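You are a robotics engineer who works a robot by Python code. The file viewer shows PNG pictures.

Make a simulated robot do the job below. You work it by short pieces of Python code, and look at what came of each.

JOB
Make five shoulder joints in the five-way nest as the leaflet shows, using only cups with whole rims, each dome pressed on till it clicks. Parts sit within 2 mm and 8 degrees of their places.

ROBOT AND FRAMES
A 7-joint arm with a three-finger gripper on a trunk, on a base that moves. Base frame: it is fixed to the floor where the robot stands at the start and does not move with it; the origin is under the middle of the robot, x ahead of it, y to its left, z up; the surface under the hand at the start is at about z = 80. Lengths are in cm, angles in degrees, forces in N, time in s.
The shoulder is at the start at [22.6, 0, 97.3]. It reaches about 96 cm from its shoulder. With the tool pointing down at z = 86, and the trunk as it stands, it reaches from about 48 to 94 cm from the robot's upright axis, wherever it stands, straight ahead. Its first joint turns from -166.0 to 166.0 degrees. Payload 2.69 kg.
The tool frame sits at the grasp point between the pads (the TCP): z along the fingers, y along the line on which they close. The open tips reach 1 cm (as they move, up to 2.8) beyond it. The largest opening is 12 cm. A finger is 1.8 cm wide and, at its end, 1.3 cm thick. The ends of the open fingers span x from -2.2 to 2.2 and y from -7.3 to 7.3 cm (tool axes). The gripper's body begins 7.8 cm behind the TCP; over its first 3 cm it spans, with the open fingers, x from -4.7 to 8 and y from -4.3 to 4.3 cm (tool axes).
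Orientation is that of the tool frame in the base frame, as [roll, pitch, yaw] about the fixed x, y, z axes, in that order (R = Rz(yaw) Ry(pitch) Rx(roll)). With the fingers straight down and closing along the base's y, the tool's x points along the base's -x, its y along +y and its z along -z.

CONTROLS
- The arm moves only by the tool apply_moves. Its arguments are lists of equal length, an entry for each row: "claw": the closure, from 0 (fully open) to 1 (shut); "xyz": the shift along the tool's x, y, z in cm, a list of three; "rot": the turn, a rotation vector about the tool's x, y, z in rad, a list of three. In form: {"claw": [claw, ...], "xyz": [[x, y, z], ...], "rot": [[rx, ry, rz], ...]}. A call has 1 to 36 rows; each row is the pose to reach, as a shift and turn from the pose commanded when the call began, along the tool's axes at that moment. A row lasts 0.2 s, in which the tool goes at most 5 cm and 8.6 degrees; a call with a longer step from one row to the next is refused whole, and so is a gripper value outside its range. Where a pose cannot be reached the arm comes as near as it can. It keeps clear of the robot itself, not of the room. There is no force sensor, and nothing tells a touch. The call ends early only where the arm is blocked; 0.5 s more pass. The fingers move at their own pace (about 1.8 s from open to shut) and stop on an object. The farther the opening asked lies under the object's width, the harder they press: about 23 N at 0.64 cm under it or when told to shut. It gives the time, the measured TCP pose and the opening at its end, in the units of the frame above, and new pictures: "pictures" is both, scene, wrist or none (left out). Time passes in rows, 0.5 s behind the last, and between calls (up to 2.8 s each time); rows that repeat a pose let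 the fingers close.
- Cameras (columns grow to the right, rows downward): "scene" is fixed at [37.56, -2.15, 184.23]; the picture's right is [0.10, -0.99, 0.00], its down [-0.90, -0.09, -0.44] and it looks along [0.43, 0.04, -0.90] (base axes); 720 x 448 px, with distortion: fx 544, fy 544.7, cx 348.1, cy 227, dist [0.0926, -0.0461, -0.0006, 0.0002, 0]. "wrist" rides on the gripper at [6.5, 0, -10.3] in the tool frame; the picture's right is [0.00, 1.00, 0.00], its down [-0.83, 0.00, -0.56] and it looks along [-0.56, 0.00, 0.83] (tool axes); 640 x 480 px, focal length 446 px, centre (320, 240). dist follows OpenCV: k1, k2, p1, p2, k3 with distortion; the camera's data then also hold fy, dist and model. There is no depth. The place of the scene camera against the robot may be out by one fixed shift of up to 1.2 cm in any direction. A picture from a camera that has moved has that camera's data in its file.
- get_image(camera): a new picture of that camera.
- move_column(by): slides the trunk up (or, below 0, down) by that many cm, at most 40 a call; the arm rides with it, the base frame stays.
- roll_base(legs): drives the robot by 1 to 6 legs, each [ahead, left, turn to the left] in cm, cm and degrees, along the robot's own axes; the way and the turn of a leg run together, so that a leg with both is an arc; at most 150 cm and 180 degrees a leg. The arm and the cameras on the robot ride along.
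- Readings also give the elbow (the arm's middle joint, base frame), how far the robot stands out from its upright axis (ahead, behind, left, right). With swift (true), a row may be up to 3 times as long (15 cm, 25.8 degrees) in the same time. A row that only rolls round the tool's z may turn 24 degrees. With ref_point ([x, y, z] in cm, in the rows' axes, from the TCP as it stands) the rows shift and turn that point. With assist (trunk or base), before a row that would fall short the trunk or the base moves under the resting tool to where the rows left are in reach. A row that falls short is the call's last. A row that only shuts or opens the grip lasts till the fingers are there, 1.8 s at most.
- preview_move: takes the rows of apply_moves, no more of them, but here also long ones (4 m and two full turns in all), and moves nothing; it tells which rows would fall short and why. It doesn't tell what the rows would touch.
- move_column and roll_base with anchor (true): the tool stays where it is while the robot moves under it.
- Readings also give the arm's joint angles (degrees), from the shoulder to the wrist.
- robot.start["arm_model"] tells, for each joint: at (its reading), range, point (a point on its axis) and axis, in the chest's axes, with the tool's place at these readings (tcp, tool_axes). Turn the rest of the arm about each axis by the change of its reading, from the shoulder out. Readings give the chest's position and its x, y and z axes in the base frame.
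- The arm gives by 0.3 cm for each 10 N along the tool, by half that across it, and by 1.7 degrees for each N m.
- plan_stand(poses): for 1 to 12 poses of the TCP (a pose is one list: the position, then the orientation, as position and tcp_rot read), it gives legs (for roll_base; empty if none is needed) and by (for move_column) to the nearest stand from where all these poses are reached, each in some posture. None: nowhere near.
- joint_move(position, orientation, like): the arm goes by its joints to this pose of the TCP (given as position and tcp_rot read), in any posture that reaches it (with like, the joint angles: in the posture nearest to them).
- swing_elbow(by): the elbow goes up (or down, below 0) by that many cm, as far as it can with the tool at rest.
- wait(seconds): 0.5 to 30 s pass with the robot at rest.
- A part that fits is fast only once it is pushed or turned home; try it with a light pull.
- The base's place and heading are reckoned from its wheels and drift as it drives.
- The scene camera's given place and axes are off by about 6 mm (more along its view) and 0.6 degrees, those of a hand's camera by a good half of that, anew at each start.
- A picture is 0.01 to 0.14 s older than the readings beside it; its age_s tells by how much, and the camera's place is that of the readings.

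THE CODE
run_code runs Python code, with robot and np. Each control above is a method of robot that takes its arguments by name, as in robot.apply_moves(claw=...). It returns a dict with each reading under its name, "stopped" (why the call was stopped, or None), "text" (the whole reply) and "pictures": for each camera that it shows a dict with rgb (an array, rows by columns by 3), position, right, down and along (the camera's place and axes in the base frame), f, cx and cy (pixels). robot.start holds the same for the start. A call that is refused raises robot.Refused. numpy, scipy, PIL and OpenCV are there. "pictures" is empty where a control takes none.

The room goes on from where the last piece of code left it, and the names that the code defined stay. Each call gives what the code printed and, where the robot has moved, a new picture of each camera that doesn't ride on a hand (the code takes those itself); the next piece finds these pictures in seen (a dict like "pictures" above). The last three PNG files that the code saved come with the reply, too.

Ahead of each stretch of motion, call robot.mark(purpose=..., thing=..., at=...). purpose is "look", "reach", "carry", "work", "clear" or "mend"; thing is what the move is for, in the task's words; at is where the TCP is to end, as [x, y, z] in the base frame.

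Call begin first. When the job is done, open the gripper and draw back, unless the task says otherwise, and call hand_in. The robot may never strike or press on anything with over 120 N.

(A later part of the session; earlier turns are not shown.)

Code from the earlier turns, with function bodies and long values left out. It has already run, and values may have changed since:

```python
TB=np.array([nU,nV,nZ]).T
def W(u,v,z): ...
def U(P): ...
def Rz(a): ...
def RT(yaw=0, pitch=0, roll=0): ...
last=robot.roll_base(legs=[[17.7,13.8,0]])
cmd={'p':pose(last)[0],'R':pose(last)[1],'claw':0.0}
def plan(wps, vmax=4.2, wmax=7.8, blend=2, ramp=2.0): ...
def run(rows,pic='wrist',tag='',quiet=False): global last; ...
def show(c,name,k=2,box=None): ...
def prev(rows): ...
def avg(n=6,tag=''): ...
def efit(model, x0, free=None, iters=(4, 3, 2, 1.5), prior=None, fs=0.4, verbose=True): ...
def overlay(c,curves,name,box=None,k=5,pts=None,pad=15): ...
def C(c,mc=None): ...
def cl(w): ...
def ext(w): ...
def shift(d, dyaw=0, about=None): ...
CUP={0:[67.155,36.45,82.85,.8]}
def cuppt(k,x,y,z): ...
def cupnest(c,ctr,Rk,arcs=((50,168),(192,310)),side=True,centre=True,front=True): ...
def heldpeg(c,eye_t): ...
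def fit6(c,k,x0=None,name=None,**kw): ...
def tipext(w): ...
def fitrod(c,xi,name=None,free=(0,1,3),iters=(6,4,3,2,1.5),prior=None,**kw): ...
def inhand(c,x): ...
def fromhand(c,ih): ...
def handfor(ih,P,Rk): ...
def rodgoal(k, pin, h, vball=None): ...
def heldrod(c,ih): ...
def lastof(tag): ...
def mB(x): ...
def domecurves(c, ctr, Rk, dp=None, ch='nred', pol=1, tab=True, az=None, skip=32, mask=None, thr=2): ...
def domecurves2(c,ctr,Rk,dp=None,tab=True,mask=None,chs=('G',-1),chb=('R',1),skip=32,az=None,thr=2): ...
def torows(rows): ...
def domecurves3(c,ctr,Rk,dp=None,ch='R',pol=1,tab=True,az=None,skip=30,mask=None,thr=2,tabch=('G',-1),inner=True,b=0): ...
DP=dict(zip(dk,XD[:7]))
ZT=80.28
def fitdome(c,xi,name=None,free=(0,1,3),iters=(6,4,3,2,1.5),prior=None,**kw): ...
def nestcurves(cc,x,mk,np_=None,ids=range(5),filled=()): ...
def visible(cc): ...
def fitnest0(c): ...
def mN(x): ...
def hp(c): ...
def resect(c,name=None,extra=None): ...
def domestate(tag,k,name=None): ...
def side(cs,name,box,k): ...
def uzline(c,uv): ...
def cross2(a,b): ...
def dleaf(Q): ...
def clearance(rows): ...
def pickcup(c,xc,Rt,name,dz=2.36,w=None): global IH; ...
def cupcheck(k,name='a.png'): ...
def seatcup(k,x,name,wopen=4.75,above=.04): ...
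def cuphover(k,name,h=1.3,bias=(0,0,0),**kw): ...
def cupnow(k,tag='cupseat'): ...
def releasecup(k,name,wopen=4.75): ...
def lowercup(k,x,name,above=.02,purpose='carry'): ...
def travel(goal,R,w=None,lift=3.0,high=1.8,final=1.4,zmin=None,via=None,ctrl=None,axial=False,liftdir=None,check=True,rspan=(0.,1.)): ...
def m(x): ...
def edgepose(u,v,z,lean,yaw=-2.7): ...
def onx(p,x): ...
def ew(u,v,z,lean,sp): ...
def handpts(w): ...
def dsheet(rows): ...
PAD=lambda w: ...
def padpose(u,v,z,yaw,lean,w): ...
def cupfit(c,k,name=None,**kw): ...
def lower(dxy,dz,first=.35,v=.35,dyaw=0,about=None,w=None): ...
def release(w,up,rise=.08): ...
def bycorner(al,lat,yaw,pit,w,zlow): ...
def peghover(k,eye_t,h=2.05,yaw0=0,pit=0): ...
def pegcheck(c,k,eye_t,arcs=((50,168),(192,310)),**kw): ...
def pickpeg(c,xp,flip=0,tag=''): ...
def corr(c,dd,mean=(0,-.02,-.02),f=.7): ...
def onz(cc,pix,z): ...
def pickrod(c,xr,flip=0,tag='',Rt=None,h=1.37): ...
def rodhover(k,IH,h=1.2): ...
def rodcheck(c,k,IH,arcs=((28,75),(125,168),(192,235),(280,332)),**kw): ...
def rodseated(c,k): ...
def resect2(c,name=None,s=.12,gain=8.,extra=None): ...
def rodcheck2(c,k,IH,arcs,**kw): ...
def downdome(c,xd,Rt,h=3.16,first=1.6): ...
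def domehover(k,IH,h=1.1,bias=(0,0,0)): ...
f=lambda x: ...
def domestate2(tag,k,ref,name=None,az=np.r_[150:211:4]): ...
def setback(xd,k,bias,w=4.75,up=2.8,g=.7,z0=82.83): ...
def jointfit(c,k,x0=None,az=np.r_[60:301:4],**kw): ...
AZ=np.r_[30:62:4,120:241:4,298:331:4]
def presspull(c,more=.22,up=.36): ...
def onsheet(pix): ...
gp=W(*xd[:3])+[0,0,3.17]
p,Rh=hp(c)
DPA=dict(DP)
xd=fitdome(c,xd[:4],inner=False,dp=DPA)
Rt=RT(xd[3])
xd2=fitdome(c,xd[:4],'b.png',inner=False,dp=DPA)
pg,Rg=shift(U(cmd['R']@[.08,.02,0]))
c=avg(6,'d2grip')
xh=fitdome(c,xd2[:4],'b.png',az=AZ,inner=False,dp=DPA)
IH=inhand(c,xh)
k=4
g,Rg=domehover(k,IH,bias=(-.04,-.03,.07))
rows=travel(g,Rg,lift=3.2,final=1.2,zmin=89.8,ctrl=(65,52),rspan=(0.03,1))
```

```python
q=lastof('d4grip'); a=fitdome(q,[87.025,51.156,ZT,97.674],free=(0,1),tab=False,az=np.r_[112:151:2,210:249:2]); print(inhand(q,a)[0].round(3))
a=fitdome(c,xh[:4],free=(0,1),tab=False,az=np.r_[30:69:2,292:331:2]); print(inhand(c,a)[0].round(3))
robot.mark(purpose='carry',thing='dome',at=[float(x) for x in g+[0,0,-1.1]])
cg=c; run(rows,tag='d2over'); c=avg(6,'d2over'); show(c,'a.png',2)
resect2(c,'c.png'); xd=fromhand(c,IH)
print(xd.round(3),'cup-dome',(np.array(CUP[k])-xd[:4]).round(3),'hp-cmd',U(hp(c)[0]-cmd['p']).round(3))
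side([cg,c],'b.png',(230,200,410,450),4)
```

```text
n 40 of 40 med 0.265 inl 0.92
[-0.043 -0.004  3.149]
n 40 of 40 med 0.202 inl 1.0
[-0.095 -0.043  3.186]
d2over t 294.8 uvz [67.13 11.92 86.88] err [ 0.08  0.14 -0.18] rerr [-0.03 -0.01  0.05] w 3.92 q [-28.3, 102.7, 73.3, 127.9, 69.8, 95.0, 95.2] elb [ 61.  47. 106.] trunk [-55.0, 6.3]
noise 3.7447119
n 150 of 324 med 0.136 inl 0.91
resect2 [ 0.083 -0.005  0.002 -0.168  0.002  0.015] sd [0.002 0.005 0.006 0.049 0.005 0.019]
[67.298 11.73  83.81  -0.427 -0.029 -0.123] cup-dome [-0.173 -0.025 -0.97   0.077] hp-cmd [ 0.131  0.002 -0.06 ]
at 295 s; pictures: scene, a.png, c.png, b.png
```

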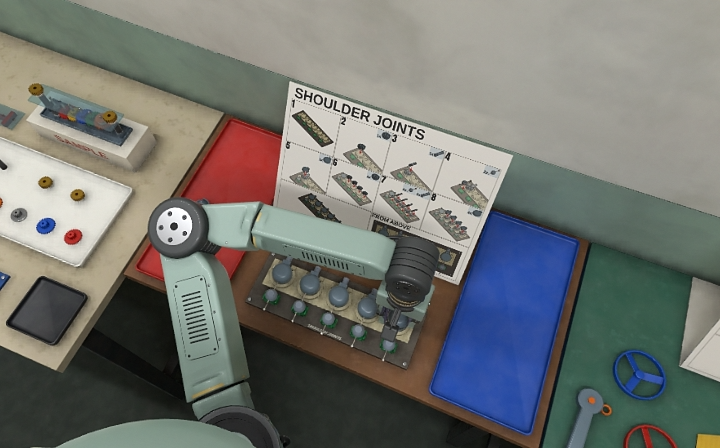

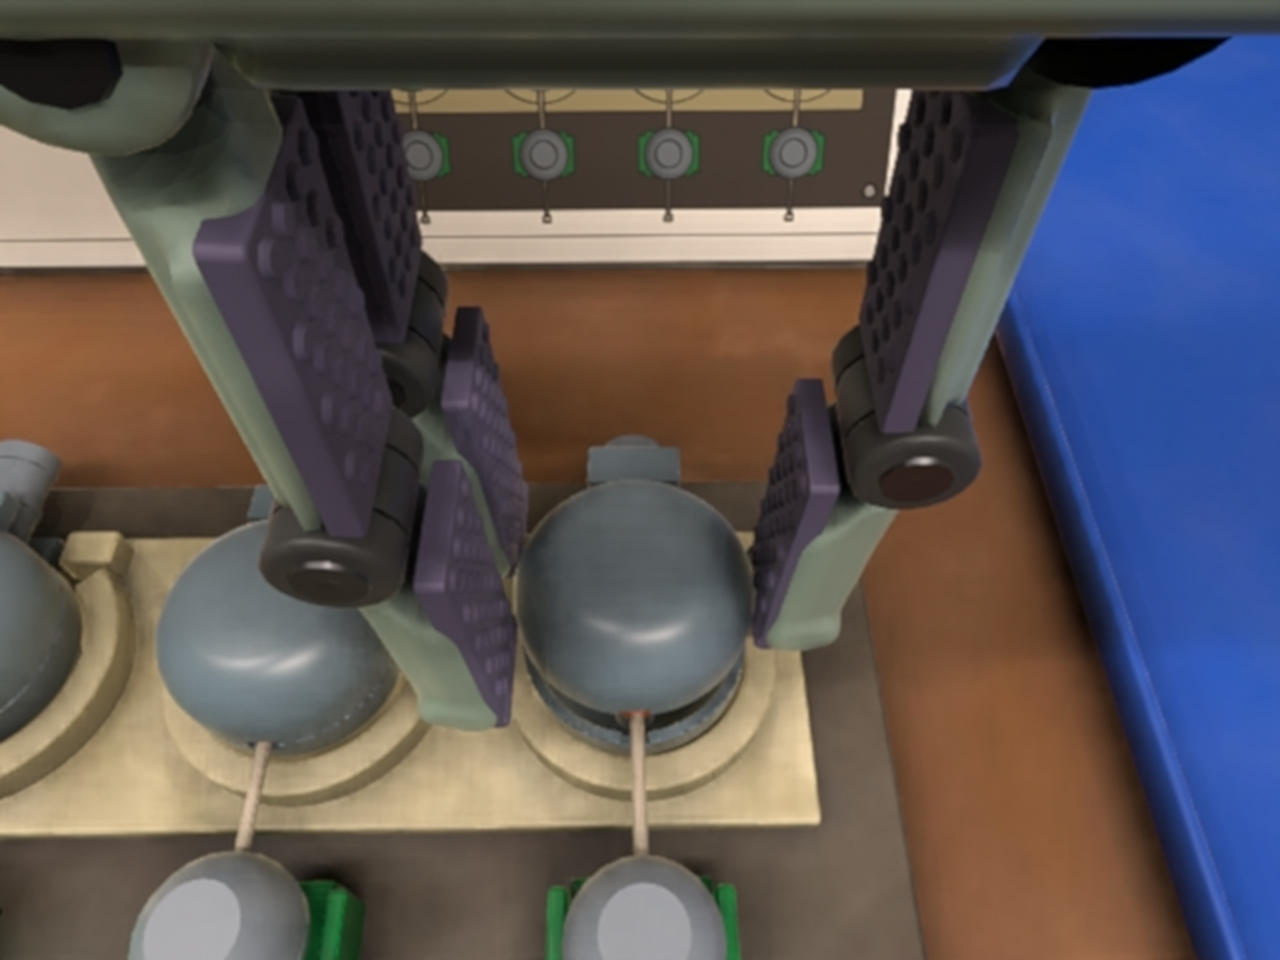

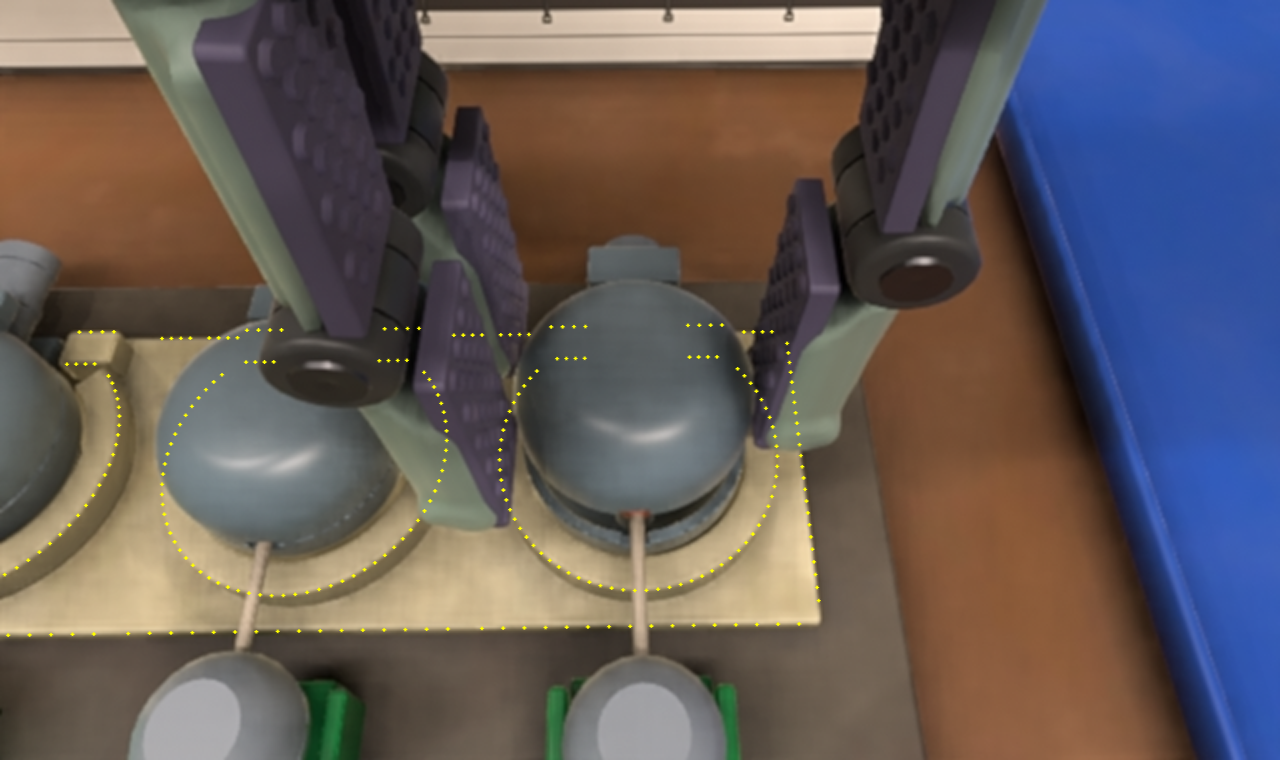

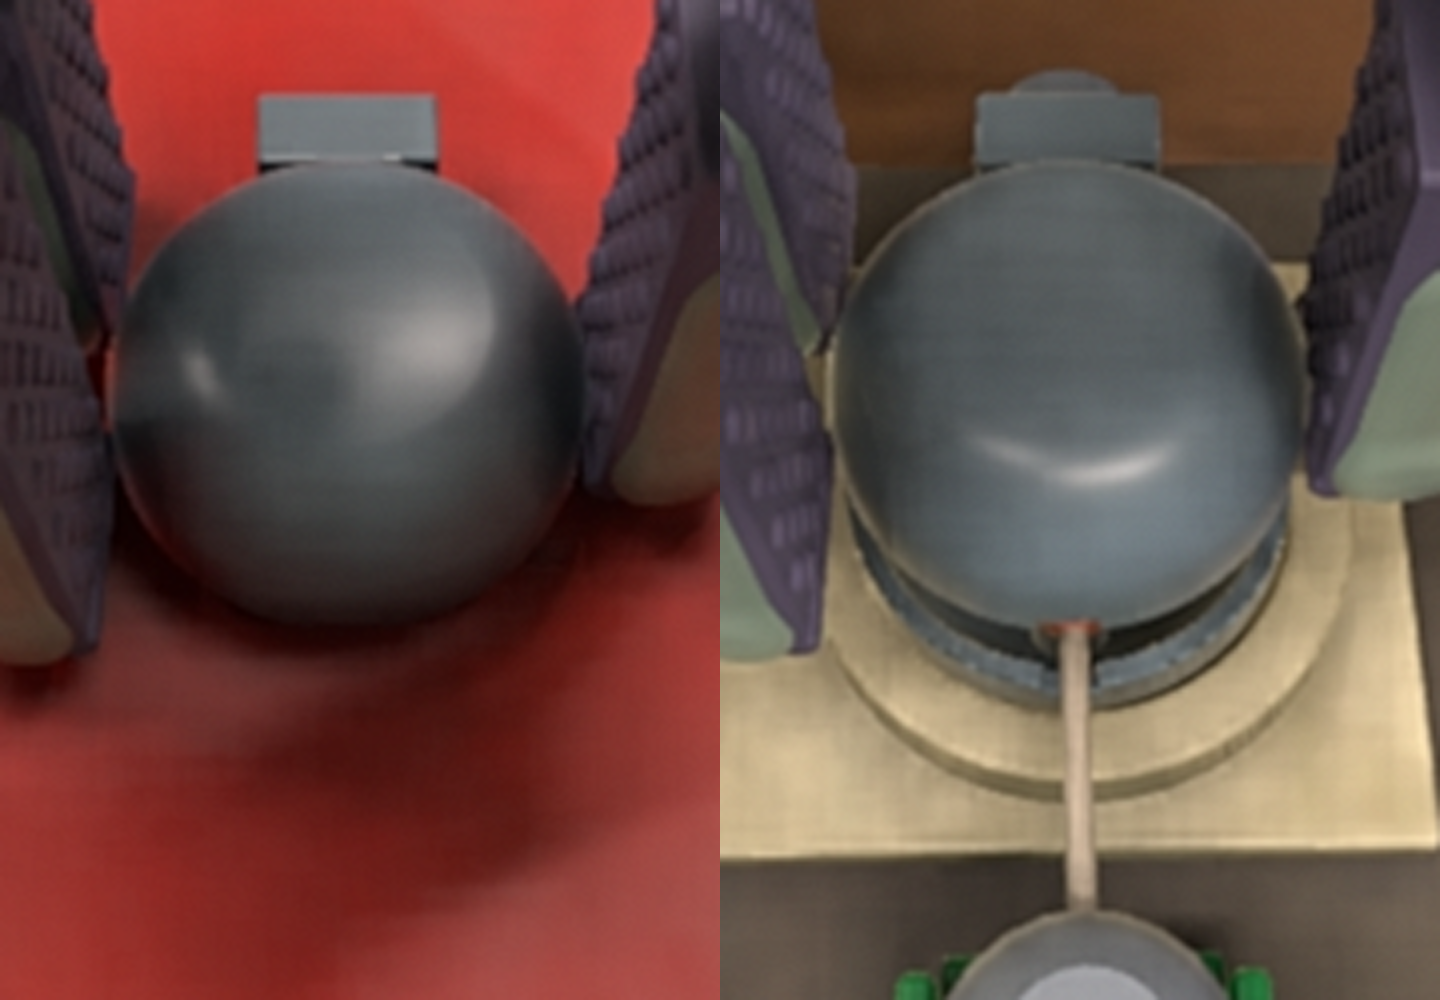

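```python
def rimfit(c,k,a=((138,168),(192,222))):
    cc=C(c); f=lambda x: cupnest(cc,[x[0],x[1],82.84],Rz(0),arcs=a,side=False,centre=False,front=False); x=efit(f,CUP[k][:2],iters=(3,2,1.5)); rimfit.curves=f(x); print('rim',x.round(3)); return x
xr_=rimfit(c,4); overlay(c,rimfit.curves,'b.png',pad=30)
ref=np.array([(xr_[0]+CUP[4][0])/2,(xr_[1]+CUP[4][1])/2,82.84,-.35]); dd=ref-xd[:4]; print(dd.round(3)); assert abs(xr_[0]-CUP[4][0])<.08 and abs(xr_[1]-CUP[4][1])<.08
rows=lower([dd[0]+.06,dd[1]+.01],-.52,first=.2,v=.32)
run(rows,tag='d2pre'); c=avg(6,'d2pre'); show(c,'a.png',2)
resect2(c); xd=fromhand(c,IH); print(xd.round(3),'cup-dome',(ref-xd[:4]).round(3),'hp-cmd',U(hp(c)[0]-cmd['p']).round(3))
```

```text
n 60 of 60 med 0.146 inl 1.0
rim [67.136 11.742]
[-0.167 -0.007 -0.97   0.077]
d2pre t 295.5 uvz [66.93 11.76 86.59] err [-0.02 -0.02  0.05] rerr [-0.03 -0.01  0.05] w 3.92 q [-28.5, 102.4, 73.7, 128.7, 70.3, 94.6, 94.8] elb [ 61.  47. 106.] trunk [-55.0, 6.3]
noise 2.2320333
n 148 of 324 med 0.126 inl 0.93
resect2 [-0.028  0.061 -0.034 -0.159  0.    -0.028] sd [0.002 0.005 0.005 0.043 0.005 0.018]
[67.021 11.808 83.337 -0.433  0.028 -0.167] cup-dome [ 0.11  -0.085 -0.497  0.083] hp-cmd [-0.035  0.079 -0.013]
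at 296 s; pictures: scene, b.png, a.png
```

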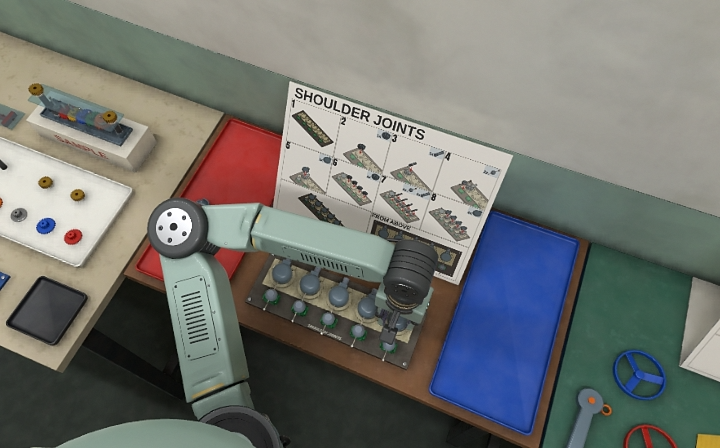

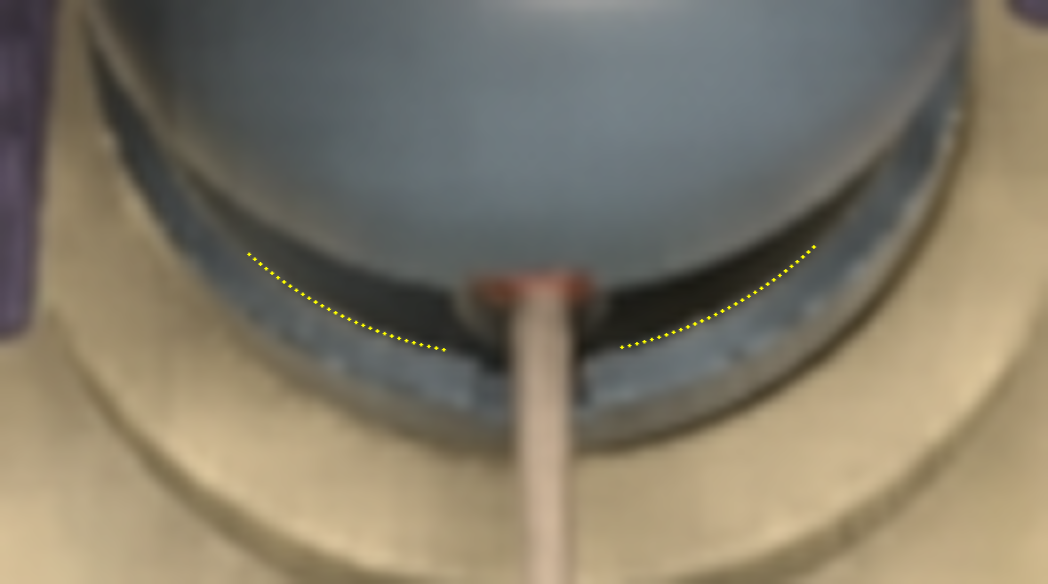

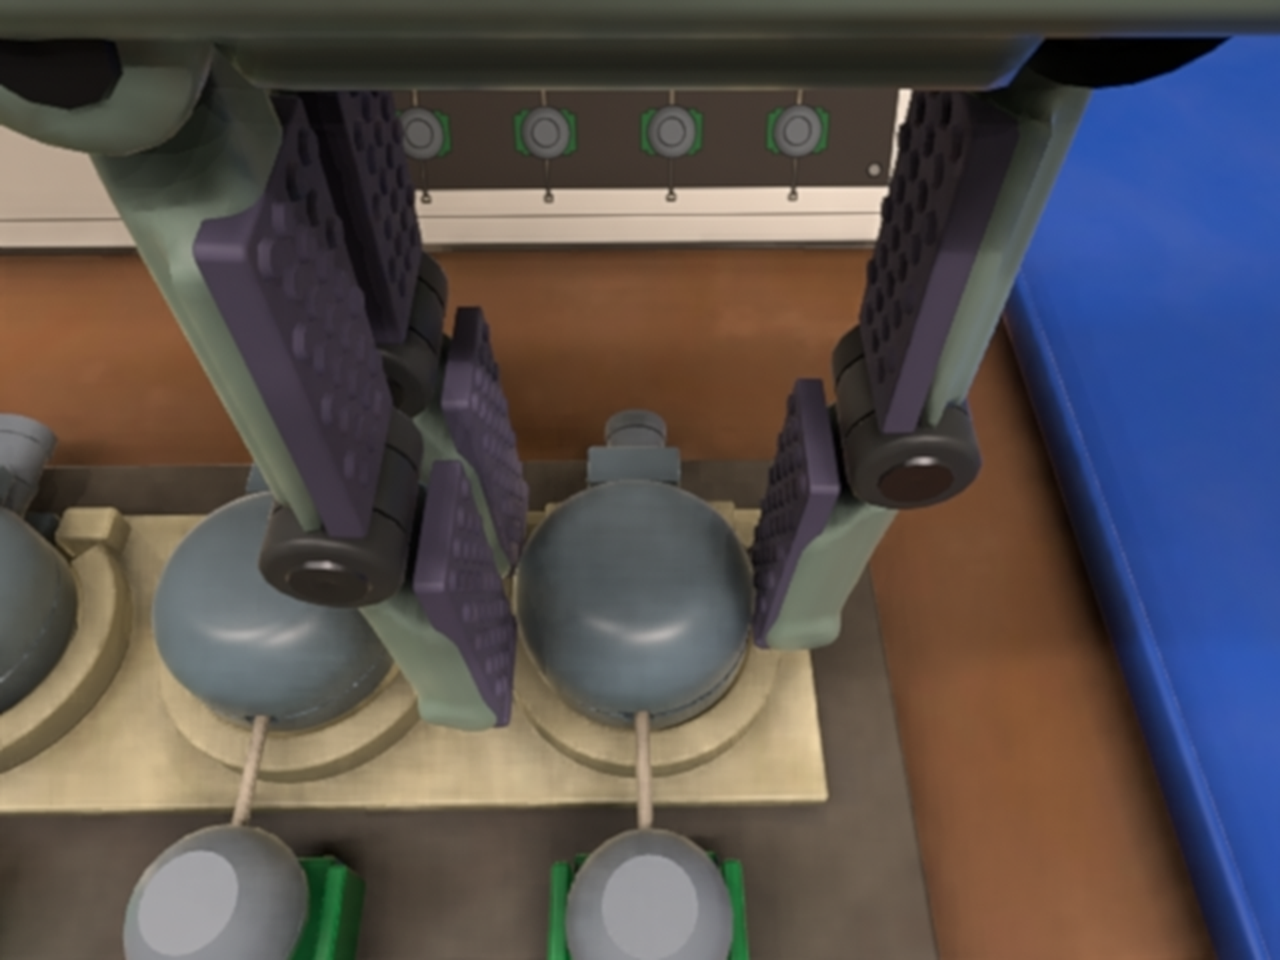

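```python
p1,R1=shift([.09,-.06,-.06]); run([(p1,R1,cmd['claw'])],tag='d2pre2'); c=avg(6,'d2pre2'); show(c,'a.png',2)
resect2(c); xd=fromhand(c,IH); print(xd.round(3),'cup-dome',(ref-xd[:4]).round(3),'hp-cmd',U(hp(c)[0]-cmd['p']).round(3))
```

```text
d2pre2 t 296.0 uvz [67.1  11.72 86.51] err [ 0.06 -0.01  0.03] rerr [-0.03 -0.01  0.05] w 3.92 q [-28.2, 102.4, 73.8, 128.3, 70.3, 94.6, 94.9] elb [ 61.  47. 106.] trunk [-55.0, 6.3]
noise 2.6557472
n 145 of 324 med 0.111 inl 0.91
resect2 [ 0.032  0.031  0.048 -0.104  0.001 -0.084] sd [0.002 0.004 0.005 0.041 0.004 0.019]
[67.211 11.658 83.347 -0.371 -0.055 -0.131] cup-dome [-0.08   0.065 -0.507  0.021] hp-cmd [ 0.06  -0.013  0.057]
at 296 s; pictures: scene, a.png
```

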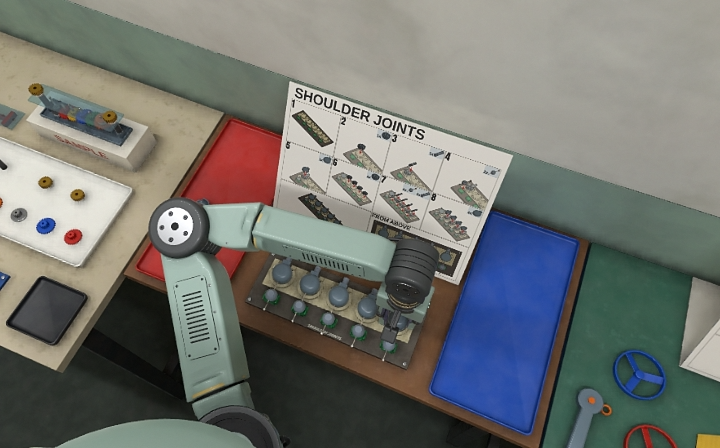

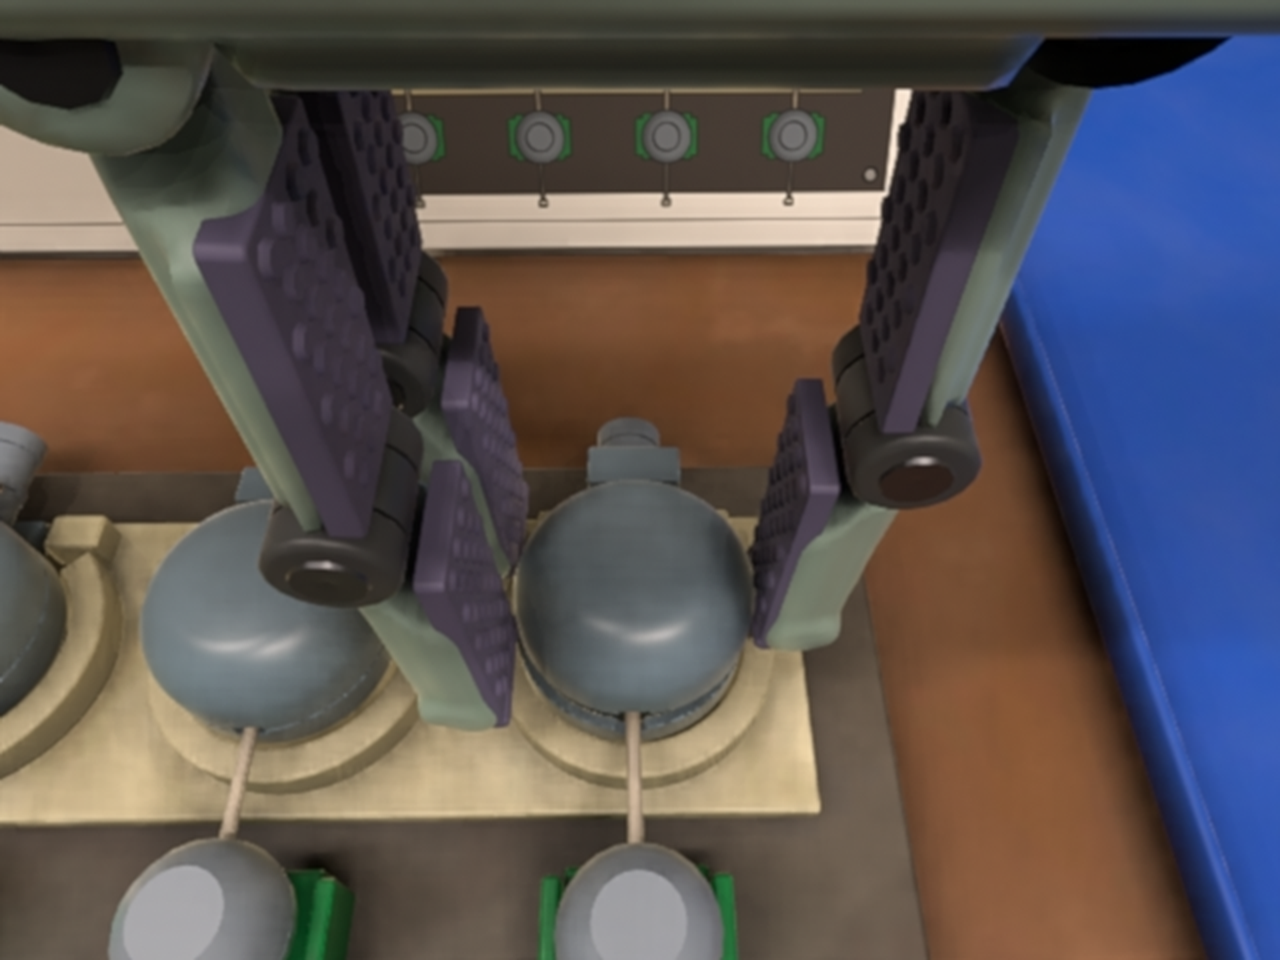

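```python
cpre=c
rows=lower([-.04,.03],-.72,first=.1,v=.18)
robot.mark(purpose='work',thing='dome',at=[float(x) for x in rows[-1][0]])
run(rows,tag='d2press'); c=avg(6,'d2press'); resect2(c); xd=fromhand(c,IH); print(xd.round(3),'cup-dome',(ref-xd[:4]).round(3),'hp-cmd',U(hp(c)[0]-cmd['p']).round(3),last['width']); side([cpre,c],'a.png',(230,190,410,440),4)
```

```text
d2press t 297.3 uvz [66.99 11.61 86.06] err [-0.   -0.14  0.3 ] rerr [-0.03 -0.21 -0.05] w 3.92 q [-28.2, 102.1, 74.5, 128.8, 71.1, 94.1, 94.7] elb [ 61.  47. 106.] trunk [-55.0, 6.3]
noise 4.6548114
n 141 of 324 med 0.139 inl 0.91
resect2 [ 0.038 -0.009  0.096 -0.076  0.001 -0.062] sd [0.002 0.005 0.006 0.048 0.005 0.021]
[67.176 11.631 82.831 -0.37  -0.172 -0.092] cup-dome [-0.045  0.093  0.009  0.02 ] hp-cmd [ 0.059 -0.073  0.26 ] 3.92
at 297 s; pictures: scene, a.png
```

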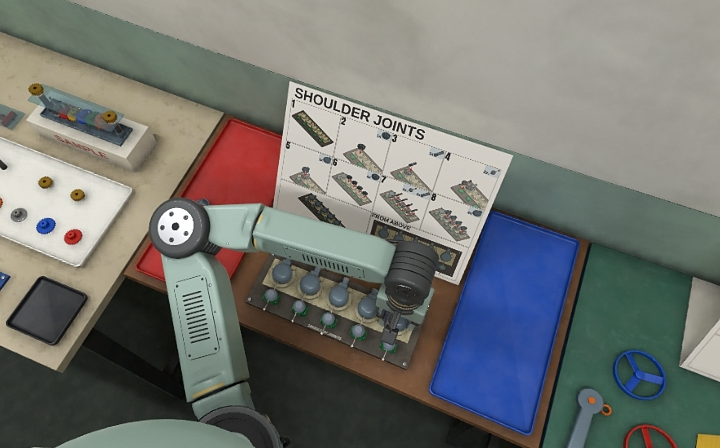

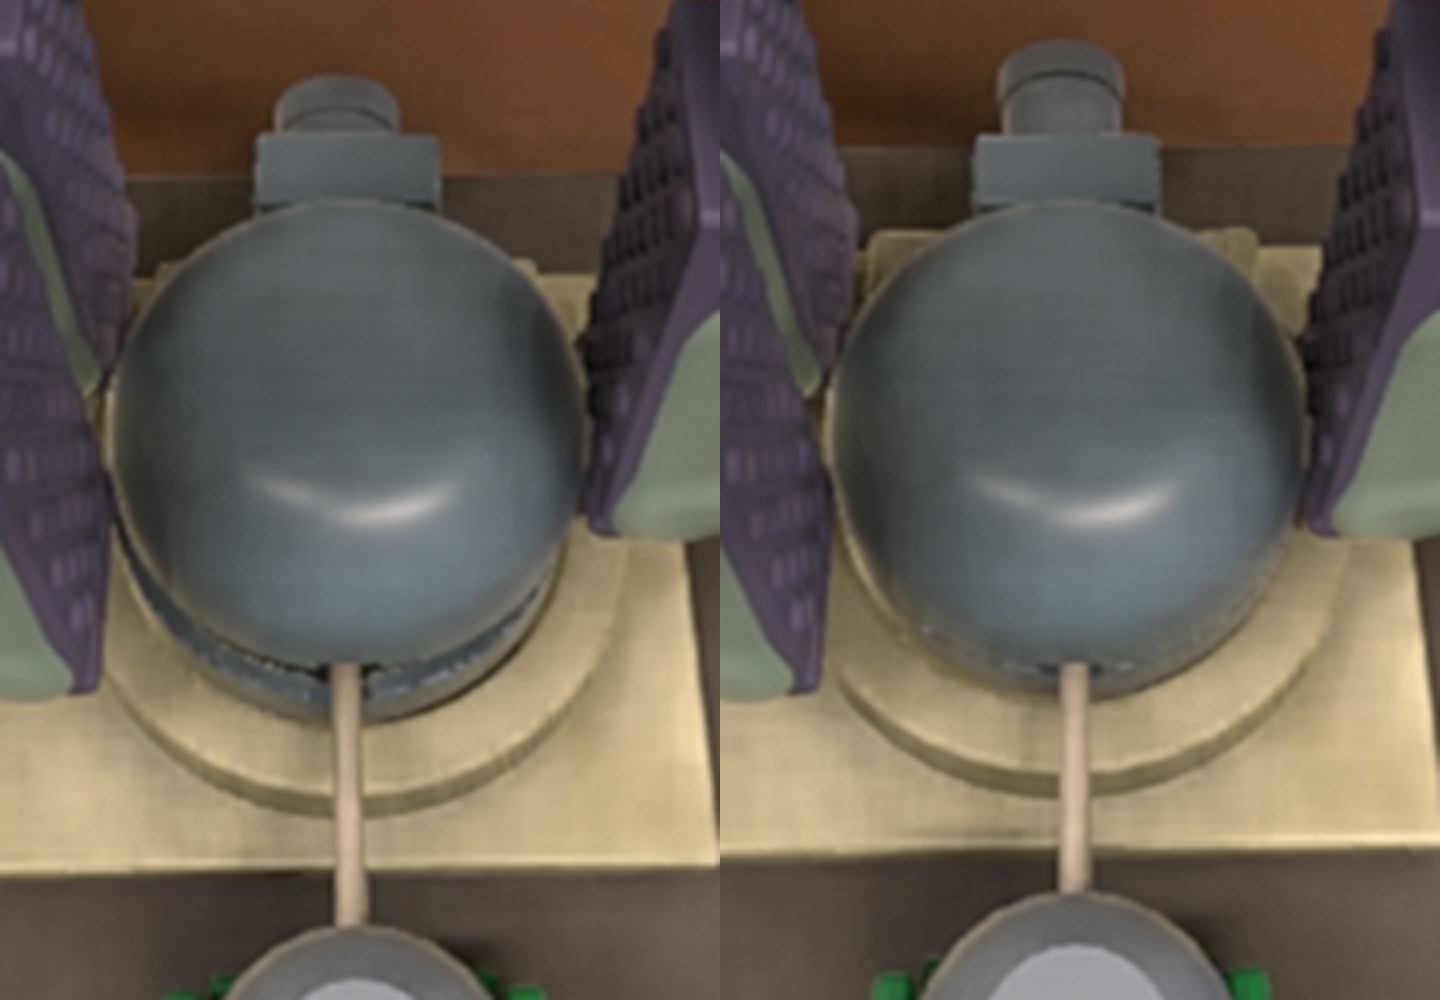

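```python
cprs=c; zseat=xd[2]
rows=presspull(c,more=.34,up=.32)
robot.mark(purpose='work',thing='dome',at=[float(x) for x in rows[-1][0]])
run(rows,tag='d2pull'); c=avg(6,'d2pull'); resect2(c); xd=fromhand(c,IH); print(xd.round(3),'cup-dome',(ref-xd[:4]).round(3),'hp-cmd',U(hp(c)[0]-cmd['p']).round(3),last['width']); side([cprs,c],'a.png',(230,190,410,440),4)
```

```text
d2pull t 299.1 uvz [66.95 11.57 86.47] err [-0.04 -0.18  0.13] rerr [-0.03 -0.11 -0.15] w 3.92 q [-28.4, 102.9, 74.2, 128.6, 70.2, 93.9, 95.0] elb [ 61.  47. 107.] trunk [-55.0, 6.3]
noise 2.5055842
n 145 of 324 med 0.146 inl 0.93
resect2 [ 0.002  0.067  0.018 -0.018  0.002 -0.094] sd [0.002 0.004 0.005 0.035 0.006 0.018]
[67.107 11.689 83.232 -0.396 -0.048 -0.079] cup-dome [ 0.024  0.034 -0.392  0.046] hp-cmd [-0.004 -0.015  0.081] 3.92
at 299 s; pictures: scene, a.png
```

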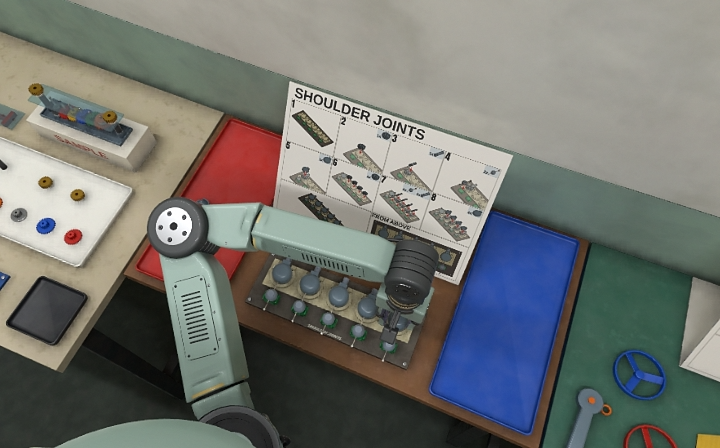

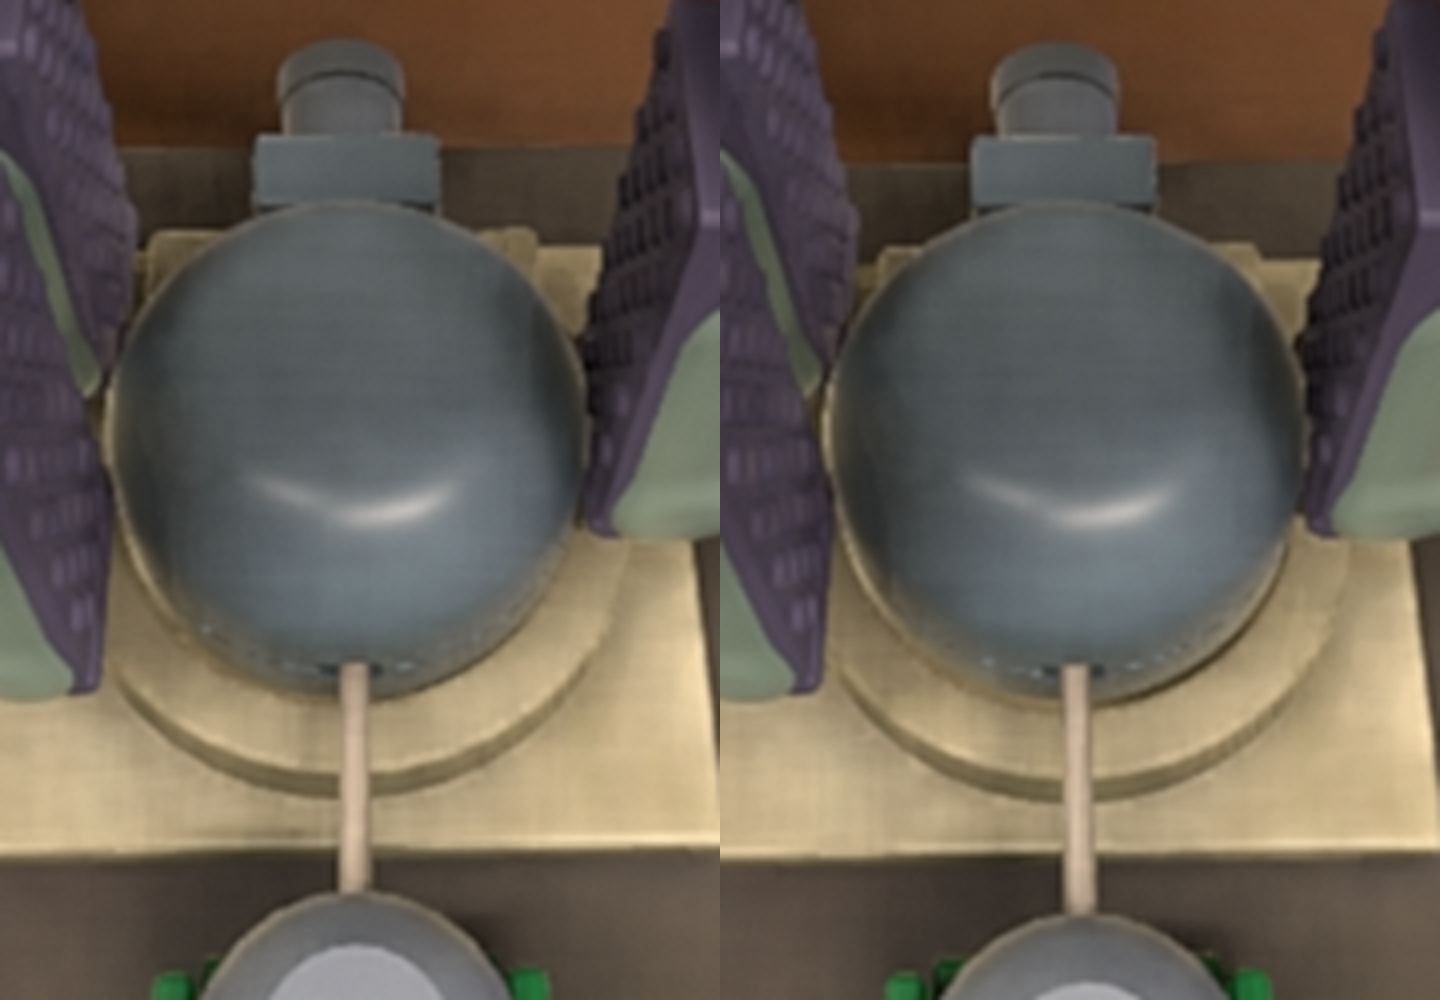

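```python
rows=setback(xd,k,(0,0),z0=zseat-.02)
robot.mark(purpose='clear',thing='dome',at=[float(x) for x in rows[-1][0]])
run(rows,tag='d2rel'); c=avg(6,'d2rel'); show(c,'a.png',2)
resect2(c); jointfit(c,4,az=np.r_[30:131:4,230:331:4],inner=False,dp=DPA); overlay(c,jointfit.curves,'b.png',pad=50)
g=W(62.5,24,99); Rg=RT(0)
rows=plan([(cmd['p']+TB@np.array([-.6,1.2,3.]),None,cl(6.5),2.2),(g,Rg,0.,3.2)]); print(len(rows),prev(rows),clearance(rows))
```

```text
recentre [ 0.022 -0.02 ] -0.42112069634202953
d2rel t 301.3 uvz [66.77 11.75 88.76] err [-0.24  0.01  0.04] rerr [-0.13 -0.11 -0.05] w 4.81 q [-28.5, 104.4, 71.1, 127.3, 67.4, 95.6, 95.4] elb [ 60.  47. 107.] trunk [-55.0, 6.3]
noise 3.642454
n 209 of 324 med 0.129 inl 0.9
resect2 [-0.064  0.067  0.032 -0.101 -0.    -0.072] sd [0.002 0.006 0.005 0.044 0.005 0.018]
n 69 of 78 med 0.367 inl 0.72
joint 4 off [-0.003 -0.023  1.257]
8 every row is in reach {'leaf': (12.4, 0), 'wall': (27.1, 0), 'wrist-leaf': (21.3, 0), 'arm-leaf': (23.6, 0), 'low': (86.3, 0), 'reach': (38.6, 1)}
at 301 s; pictures: scene, a.png, b.png
```

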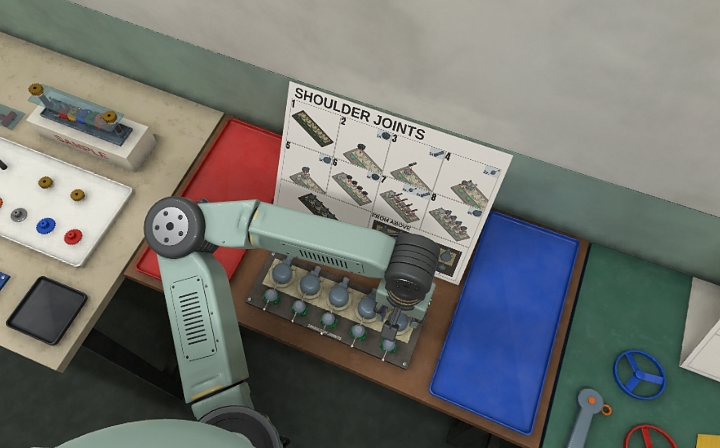

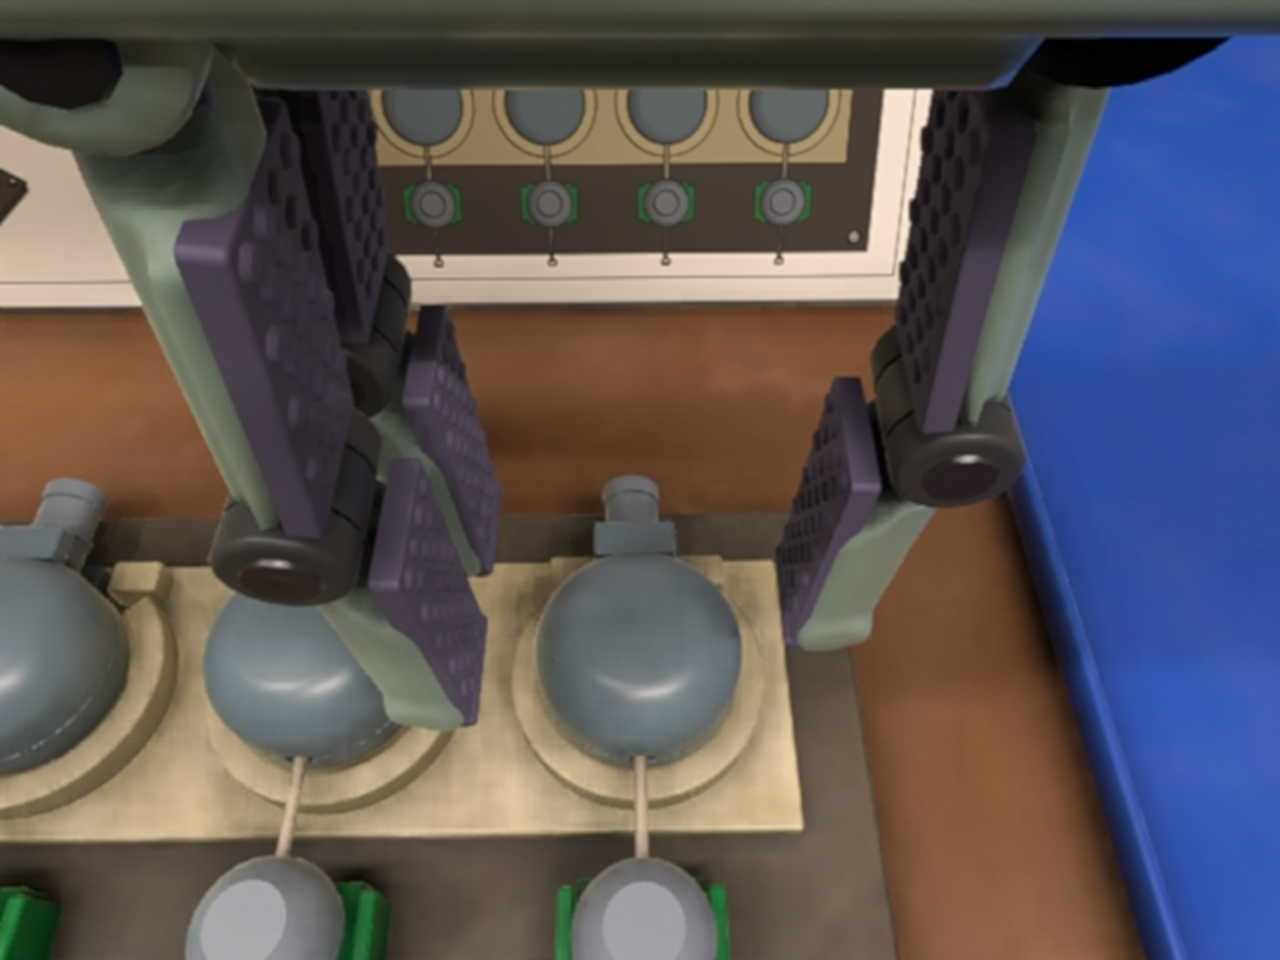

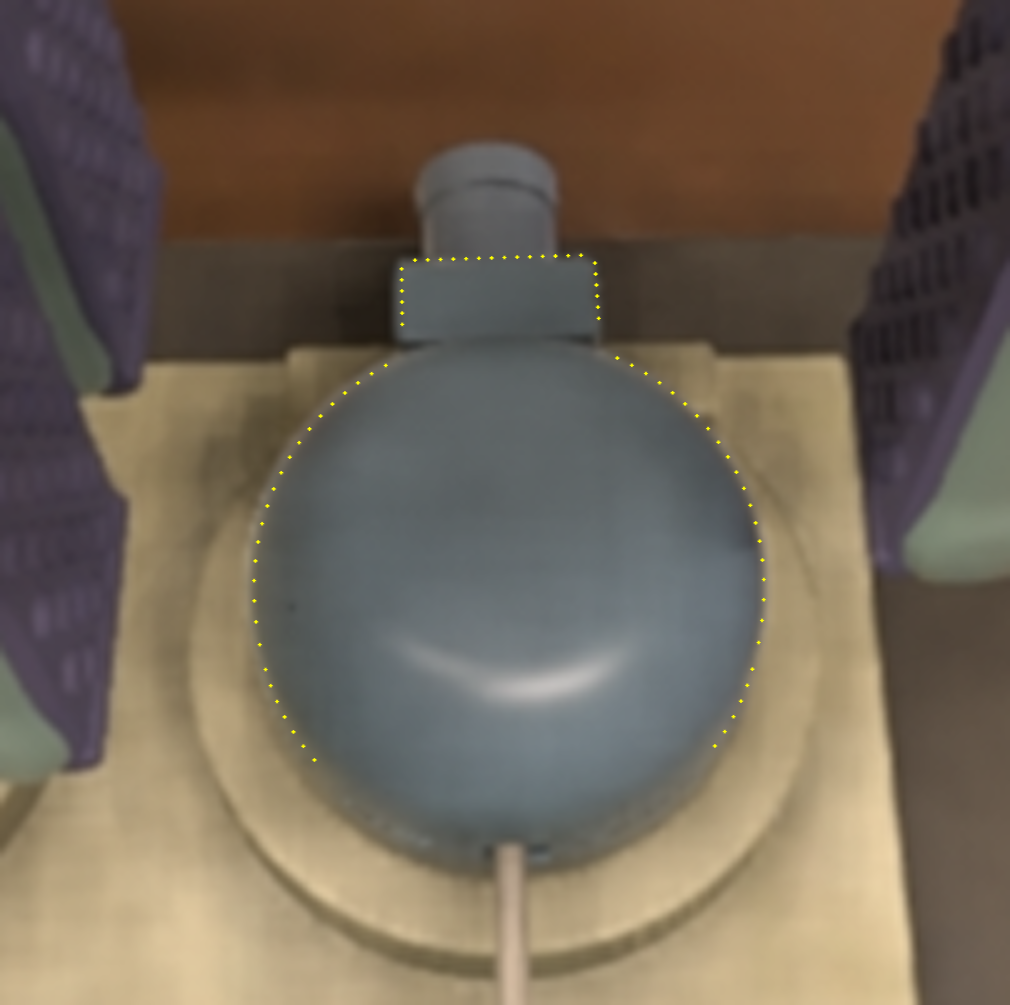

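```python
robot.mark(purpose='clear',thing='shoulder joints',at=[float(x) for x in g])
r=run(rows,tag='final')
c=avg(6,'final'); show(c,'a.png',2)
print(g)
```

```text
final t 303.3 uvz [62.45 23.94 99.16] err [-0.05 -0.06  0.16] rerr [-0.2 -0.2 -0.1] w 12.0 q [-51.9, 107.6, 51.5, 127.7, 51.2, 106.3, 109.4] elb [ 49.  55. 110.] trunk [-55.0, 6.3]
noise 5.3989425
[66.78596816  4.6780826  99.        ]
at 303 s; pictures: scene, a.png
```

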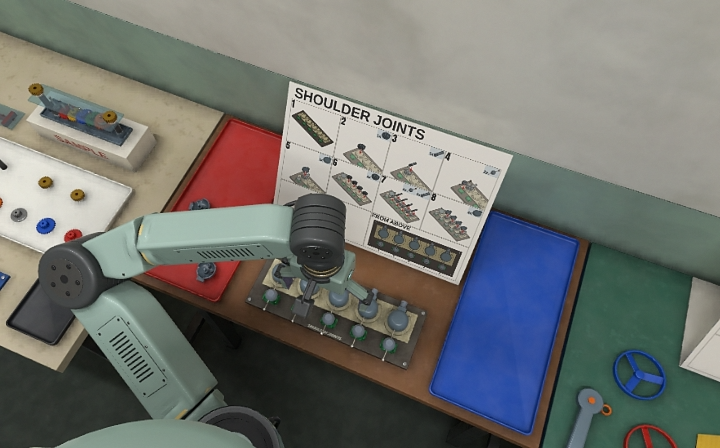

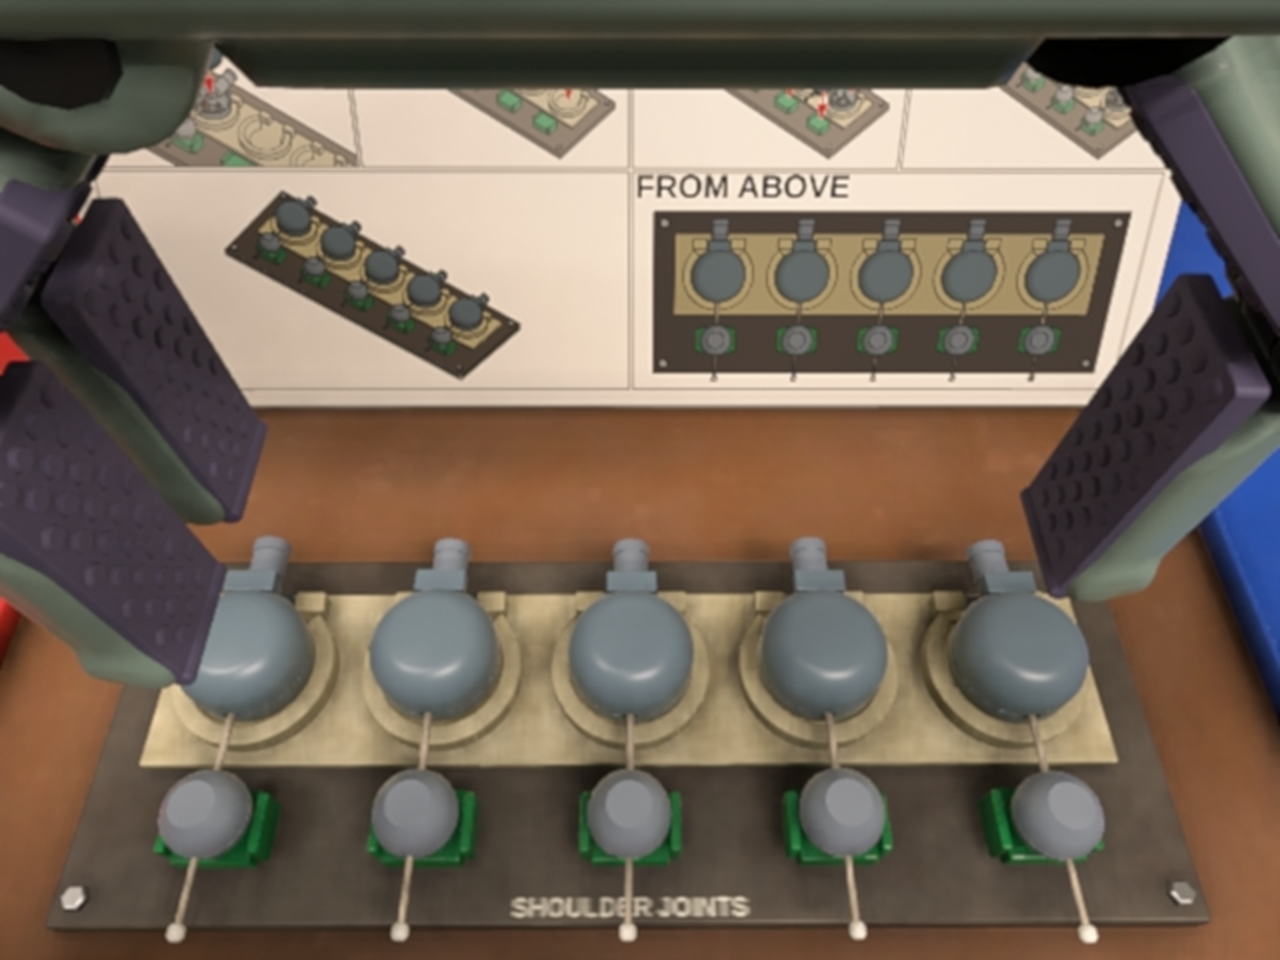

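```python
try:
    print(resect2(c) is not None)
except Exception as e:
    print('resect',repr(e))
for k in range(5):
    try:
        print(k, jointfit(c,k,az=np.r_[30:131:4,230:331:4],inner=False,dp=DPA))
    except Exception as e:
        print(k,repr(e))
```

```text
n 434 of 548 med 0.134 inl 0.95
resect2 [ 0.079 -0.005  0.084  0.006  0.001 -0.031] sd [0.002 0.008 0.004 0.021 0.005 0.01 ]
True
n 53 of 78 med 0.537 inl 0.7
joint 0 off [ 0.118 -0.196  5.278]
0 [67.25560408 36.26388456  5.27821016]
n 66 of 78 med 0.173 inl 0.88
joint 1 off [ 0.106  0.073 -1.614]
1 [67.24385049 30.33274984 -1.61402278]
n 69 of 78 med 0.242 inl 0.91
joint 2 off [ 0.023 -0.035 -0.189]
2 [67.1607506  24.02479533 -0.18858355]
n 73 of 78 med 0.194 inl 0.74
joint 3 off [0.051 0.006 0.037]
3 [67.18857508 17.86597201  0.03695674]
n 63 of 78 med 0.171 inl 0.79
joint 4 off [-0.019 -0.072  1.564]
4 [67.11884835 11.58789366  1.56406281]
at 303 s; pictures: none, as the robot has not moved
```

```python
import inspect
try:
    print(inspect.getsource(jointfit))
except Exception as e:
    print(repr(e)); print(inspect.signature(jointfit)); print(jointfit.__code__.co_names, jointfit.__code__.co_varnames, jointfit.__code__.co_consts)
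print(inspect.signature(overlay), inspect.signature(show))
print(c.keys() if hasattr(c,'keys') else type(c))
from PIL import Image
im=Image.open('a.png'); im.crop((120,500,560,960)).resize((1100,1150),Image.LANCZOS).save('b.png')
```

```text
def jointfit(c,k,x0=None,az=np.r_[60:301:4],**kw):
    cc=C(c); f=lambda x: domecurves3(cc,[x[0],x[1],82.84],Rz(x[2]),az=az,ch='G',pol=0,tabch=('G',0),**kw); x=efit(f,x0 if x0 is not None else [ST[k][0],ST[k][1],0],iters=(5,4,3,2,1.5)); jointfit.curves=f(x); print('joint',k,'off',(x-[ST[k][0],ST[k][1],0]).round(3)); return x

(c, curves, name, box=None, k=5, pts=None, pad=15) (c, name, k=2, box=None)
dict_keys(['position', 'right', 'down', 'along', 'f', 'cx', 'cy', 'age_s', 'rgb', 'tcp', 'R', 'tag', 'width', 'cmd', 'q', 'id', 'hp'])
at 303 s; pictures: b.png
```

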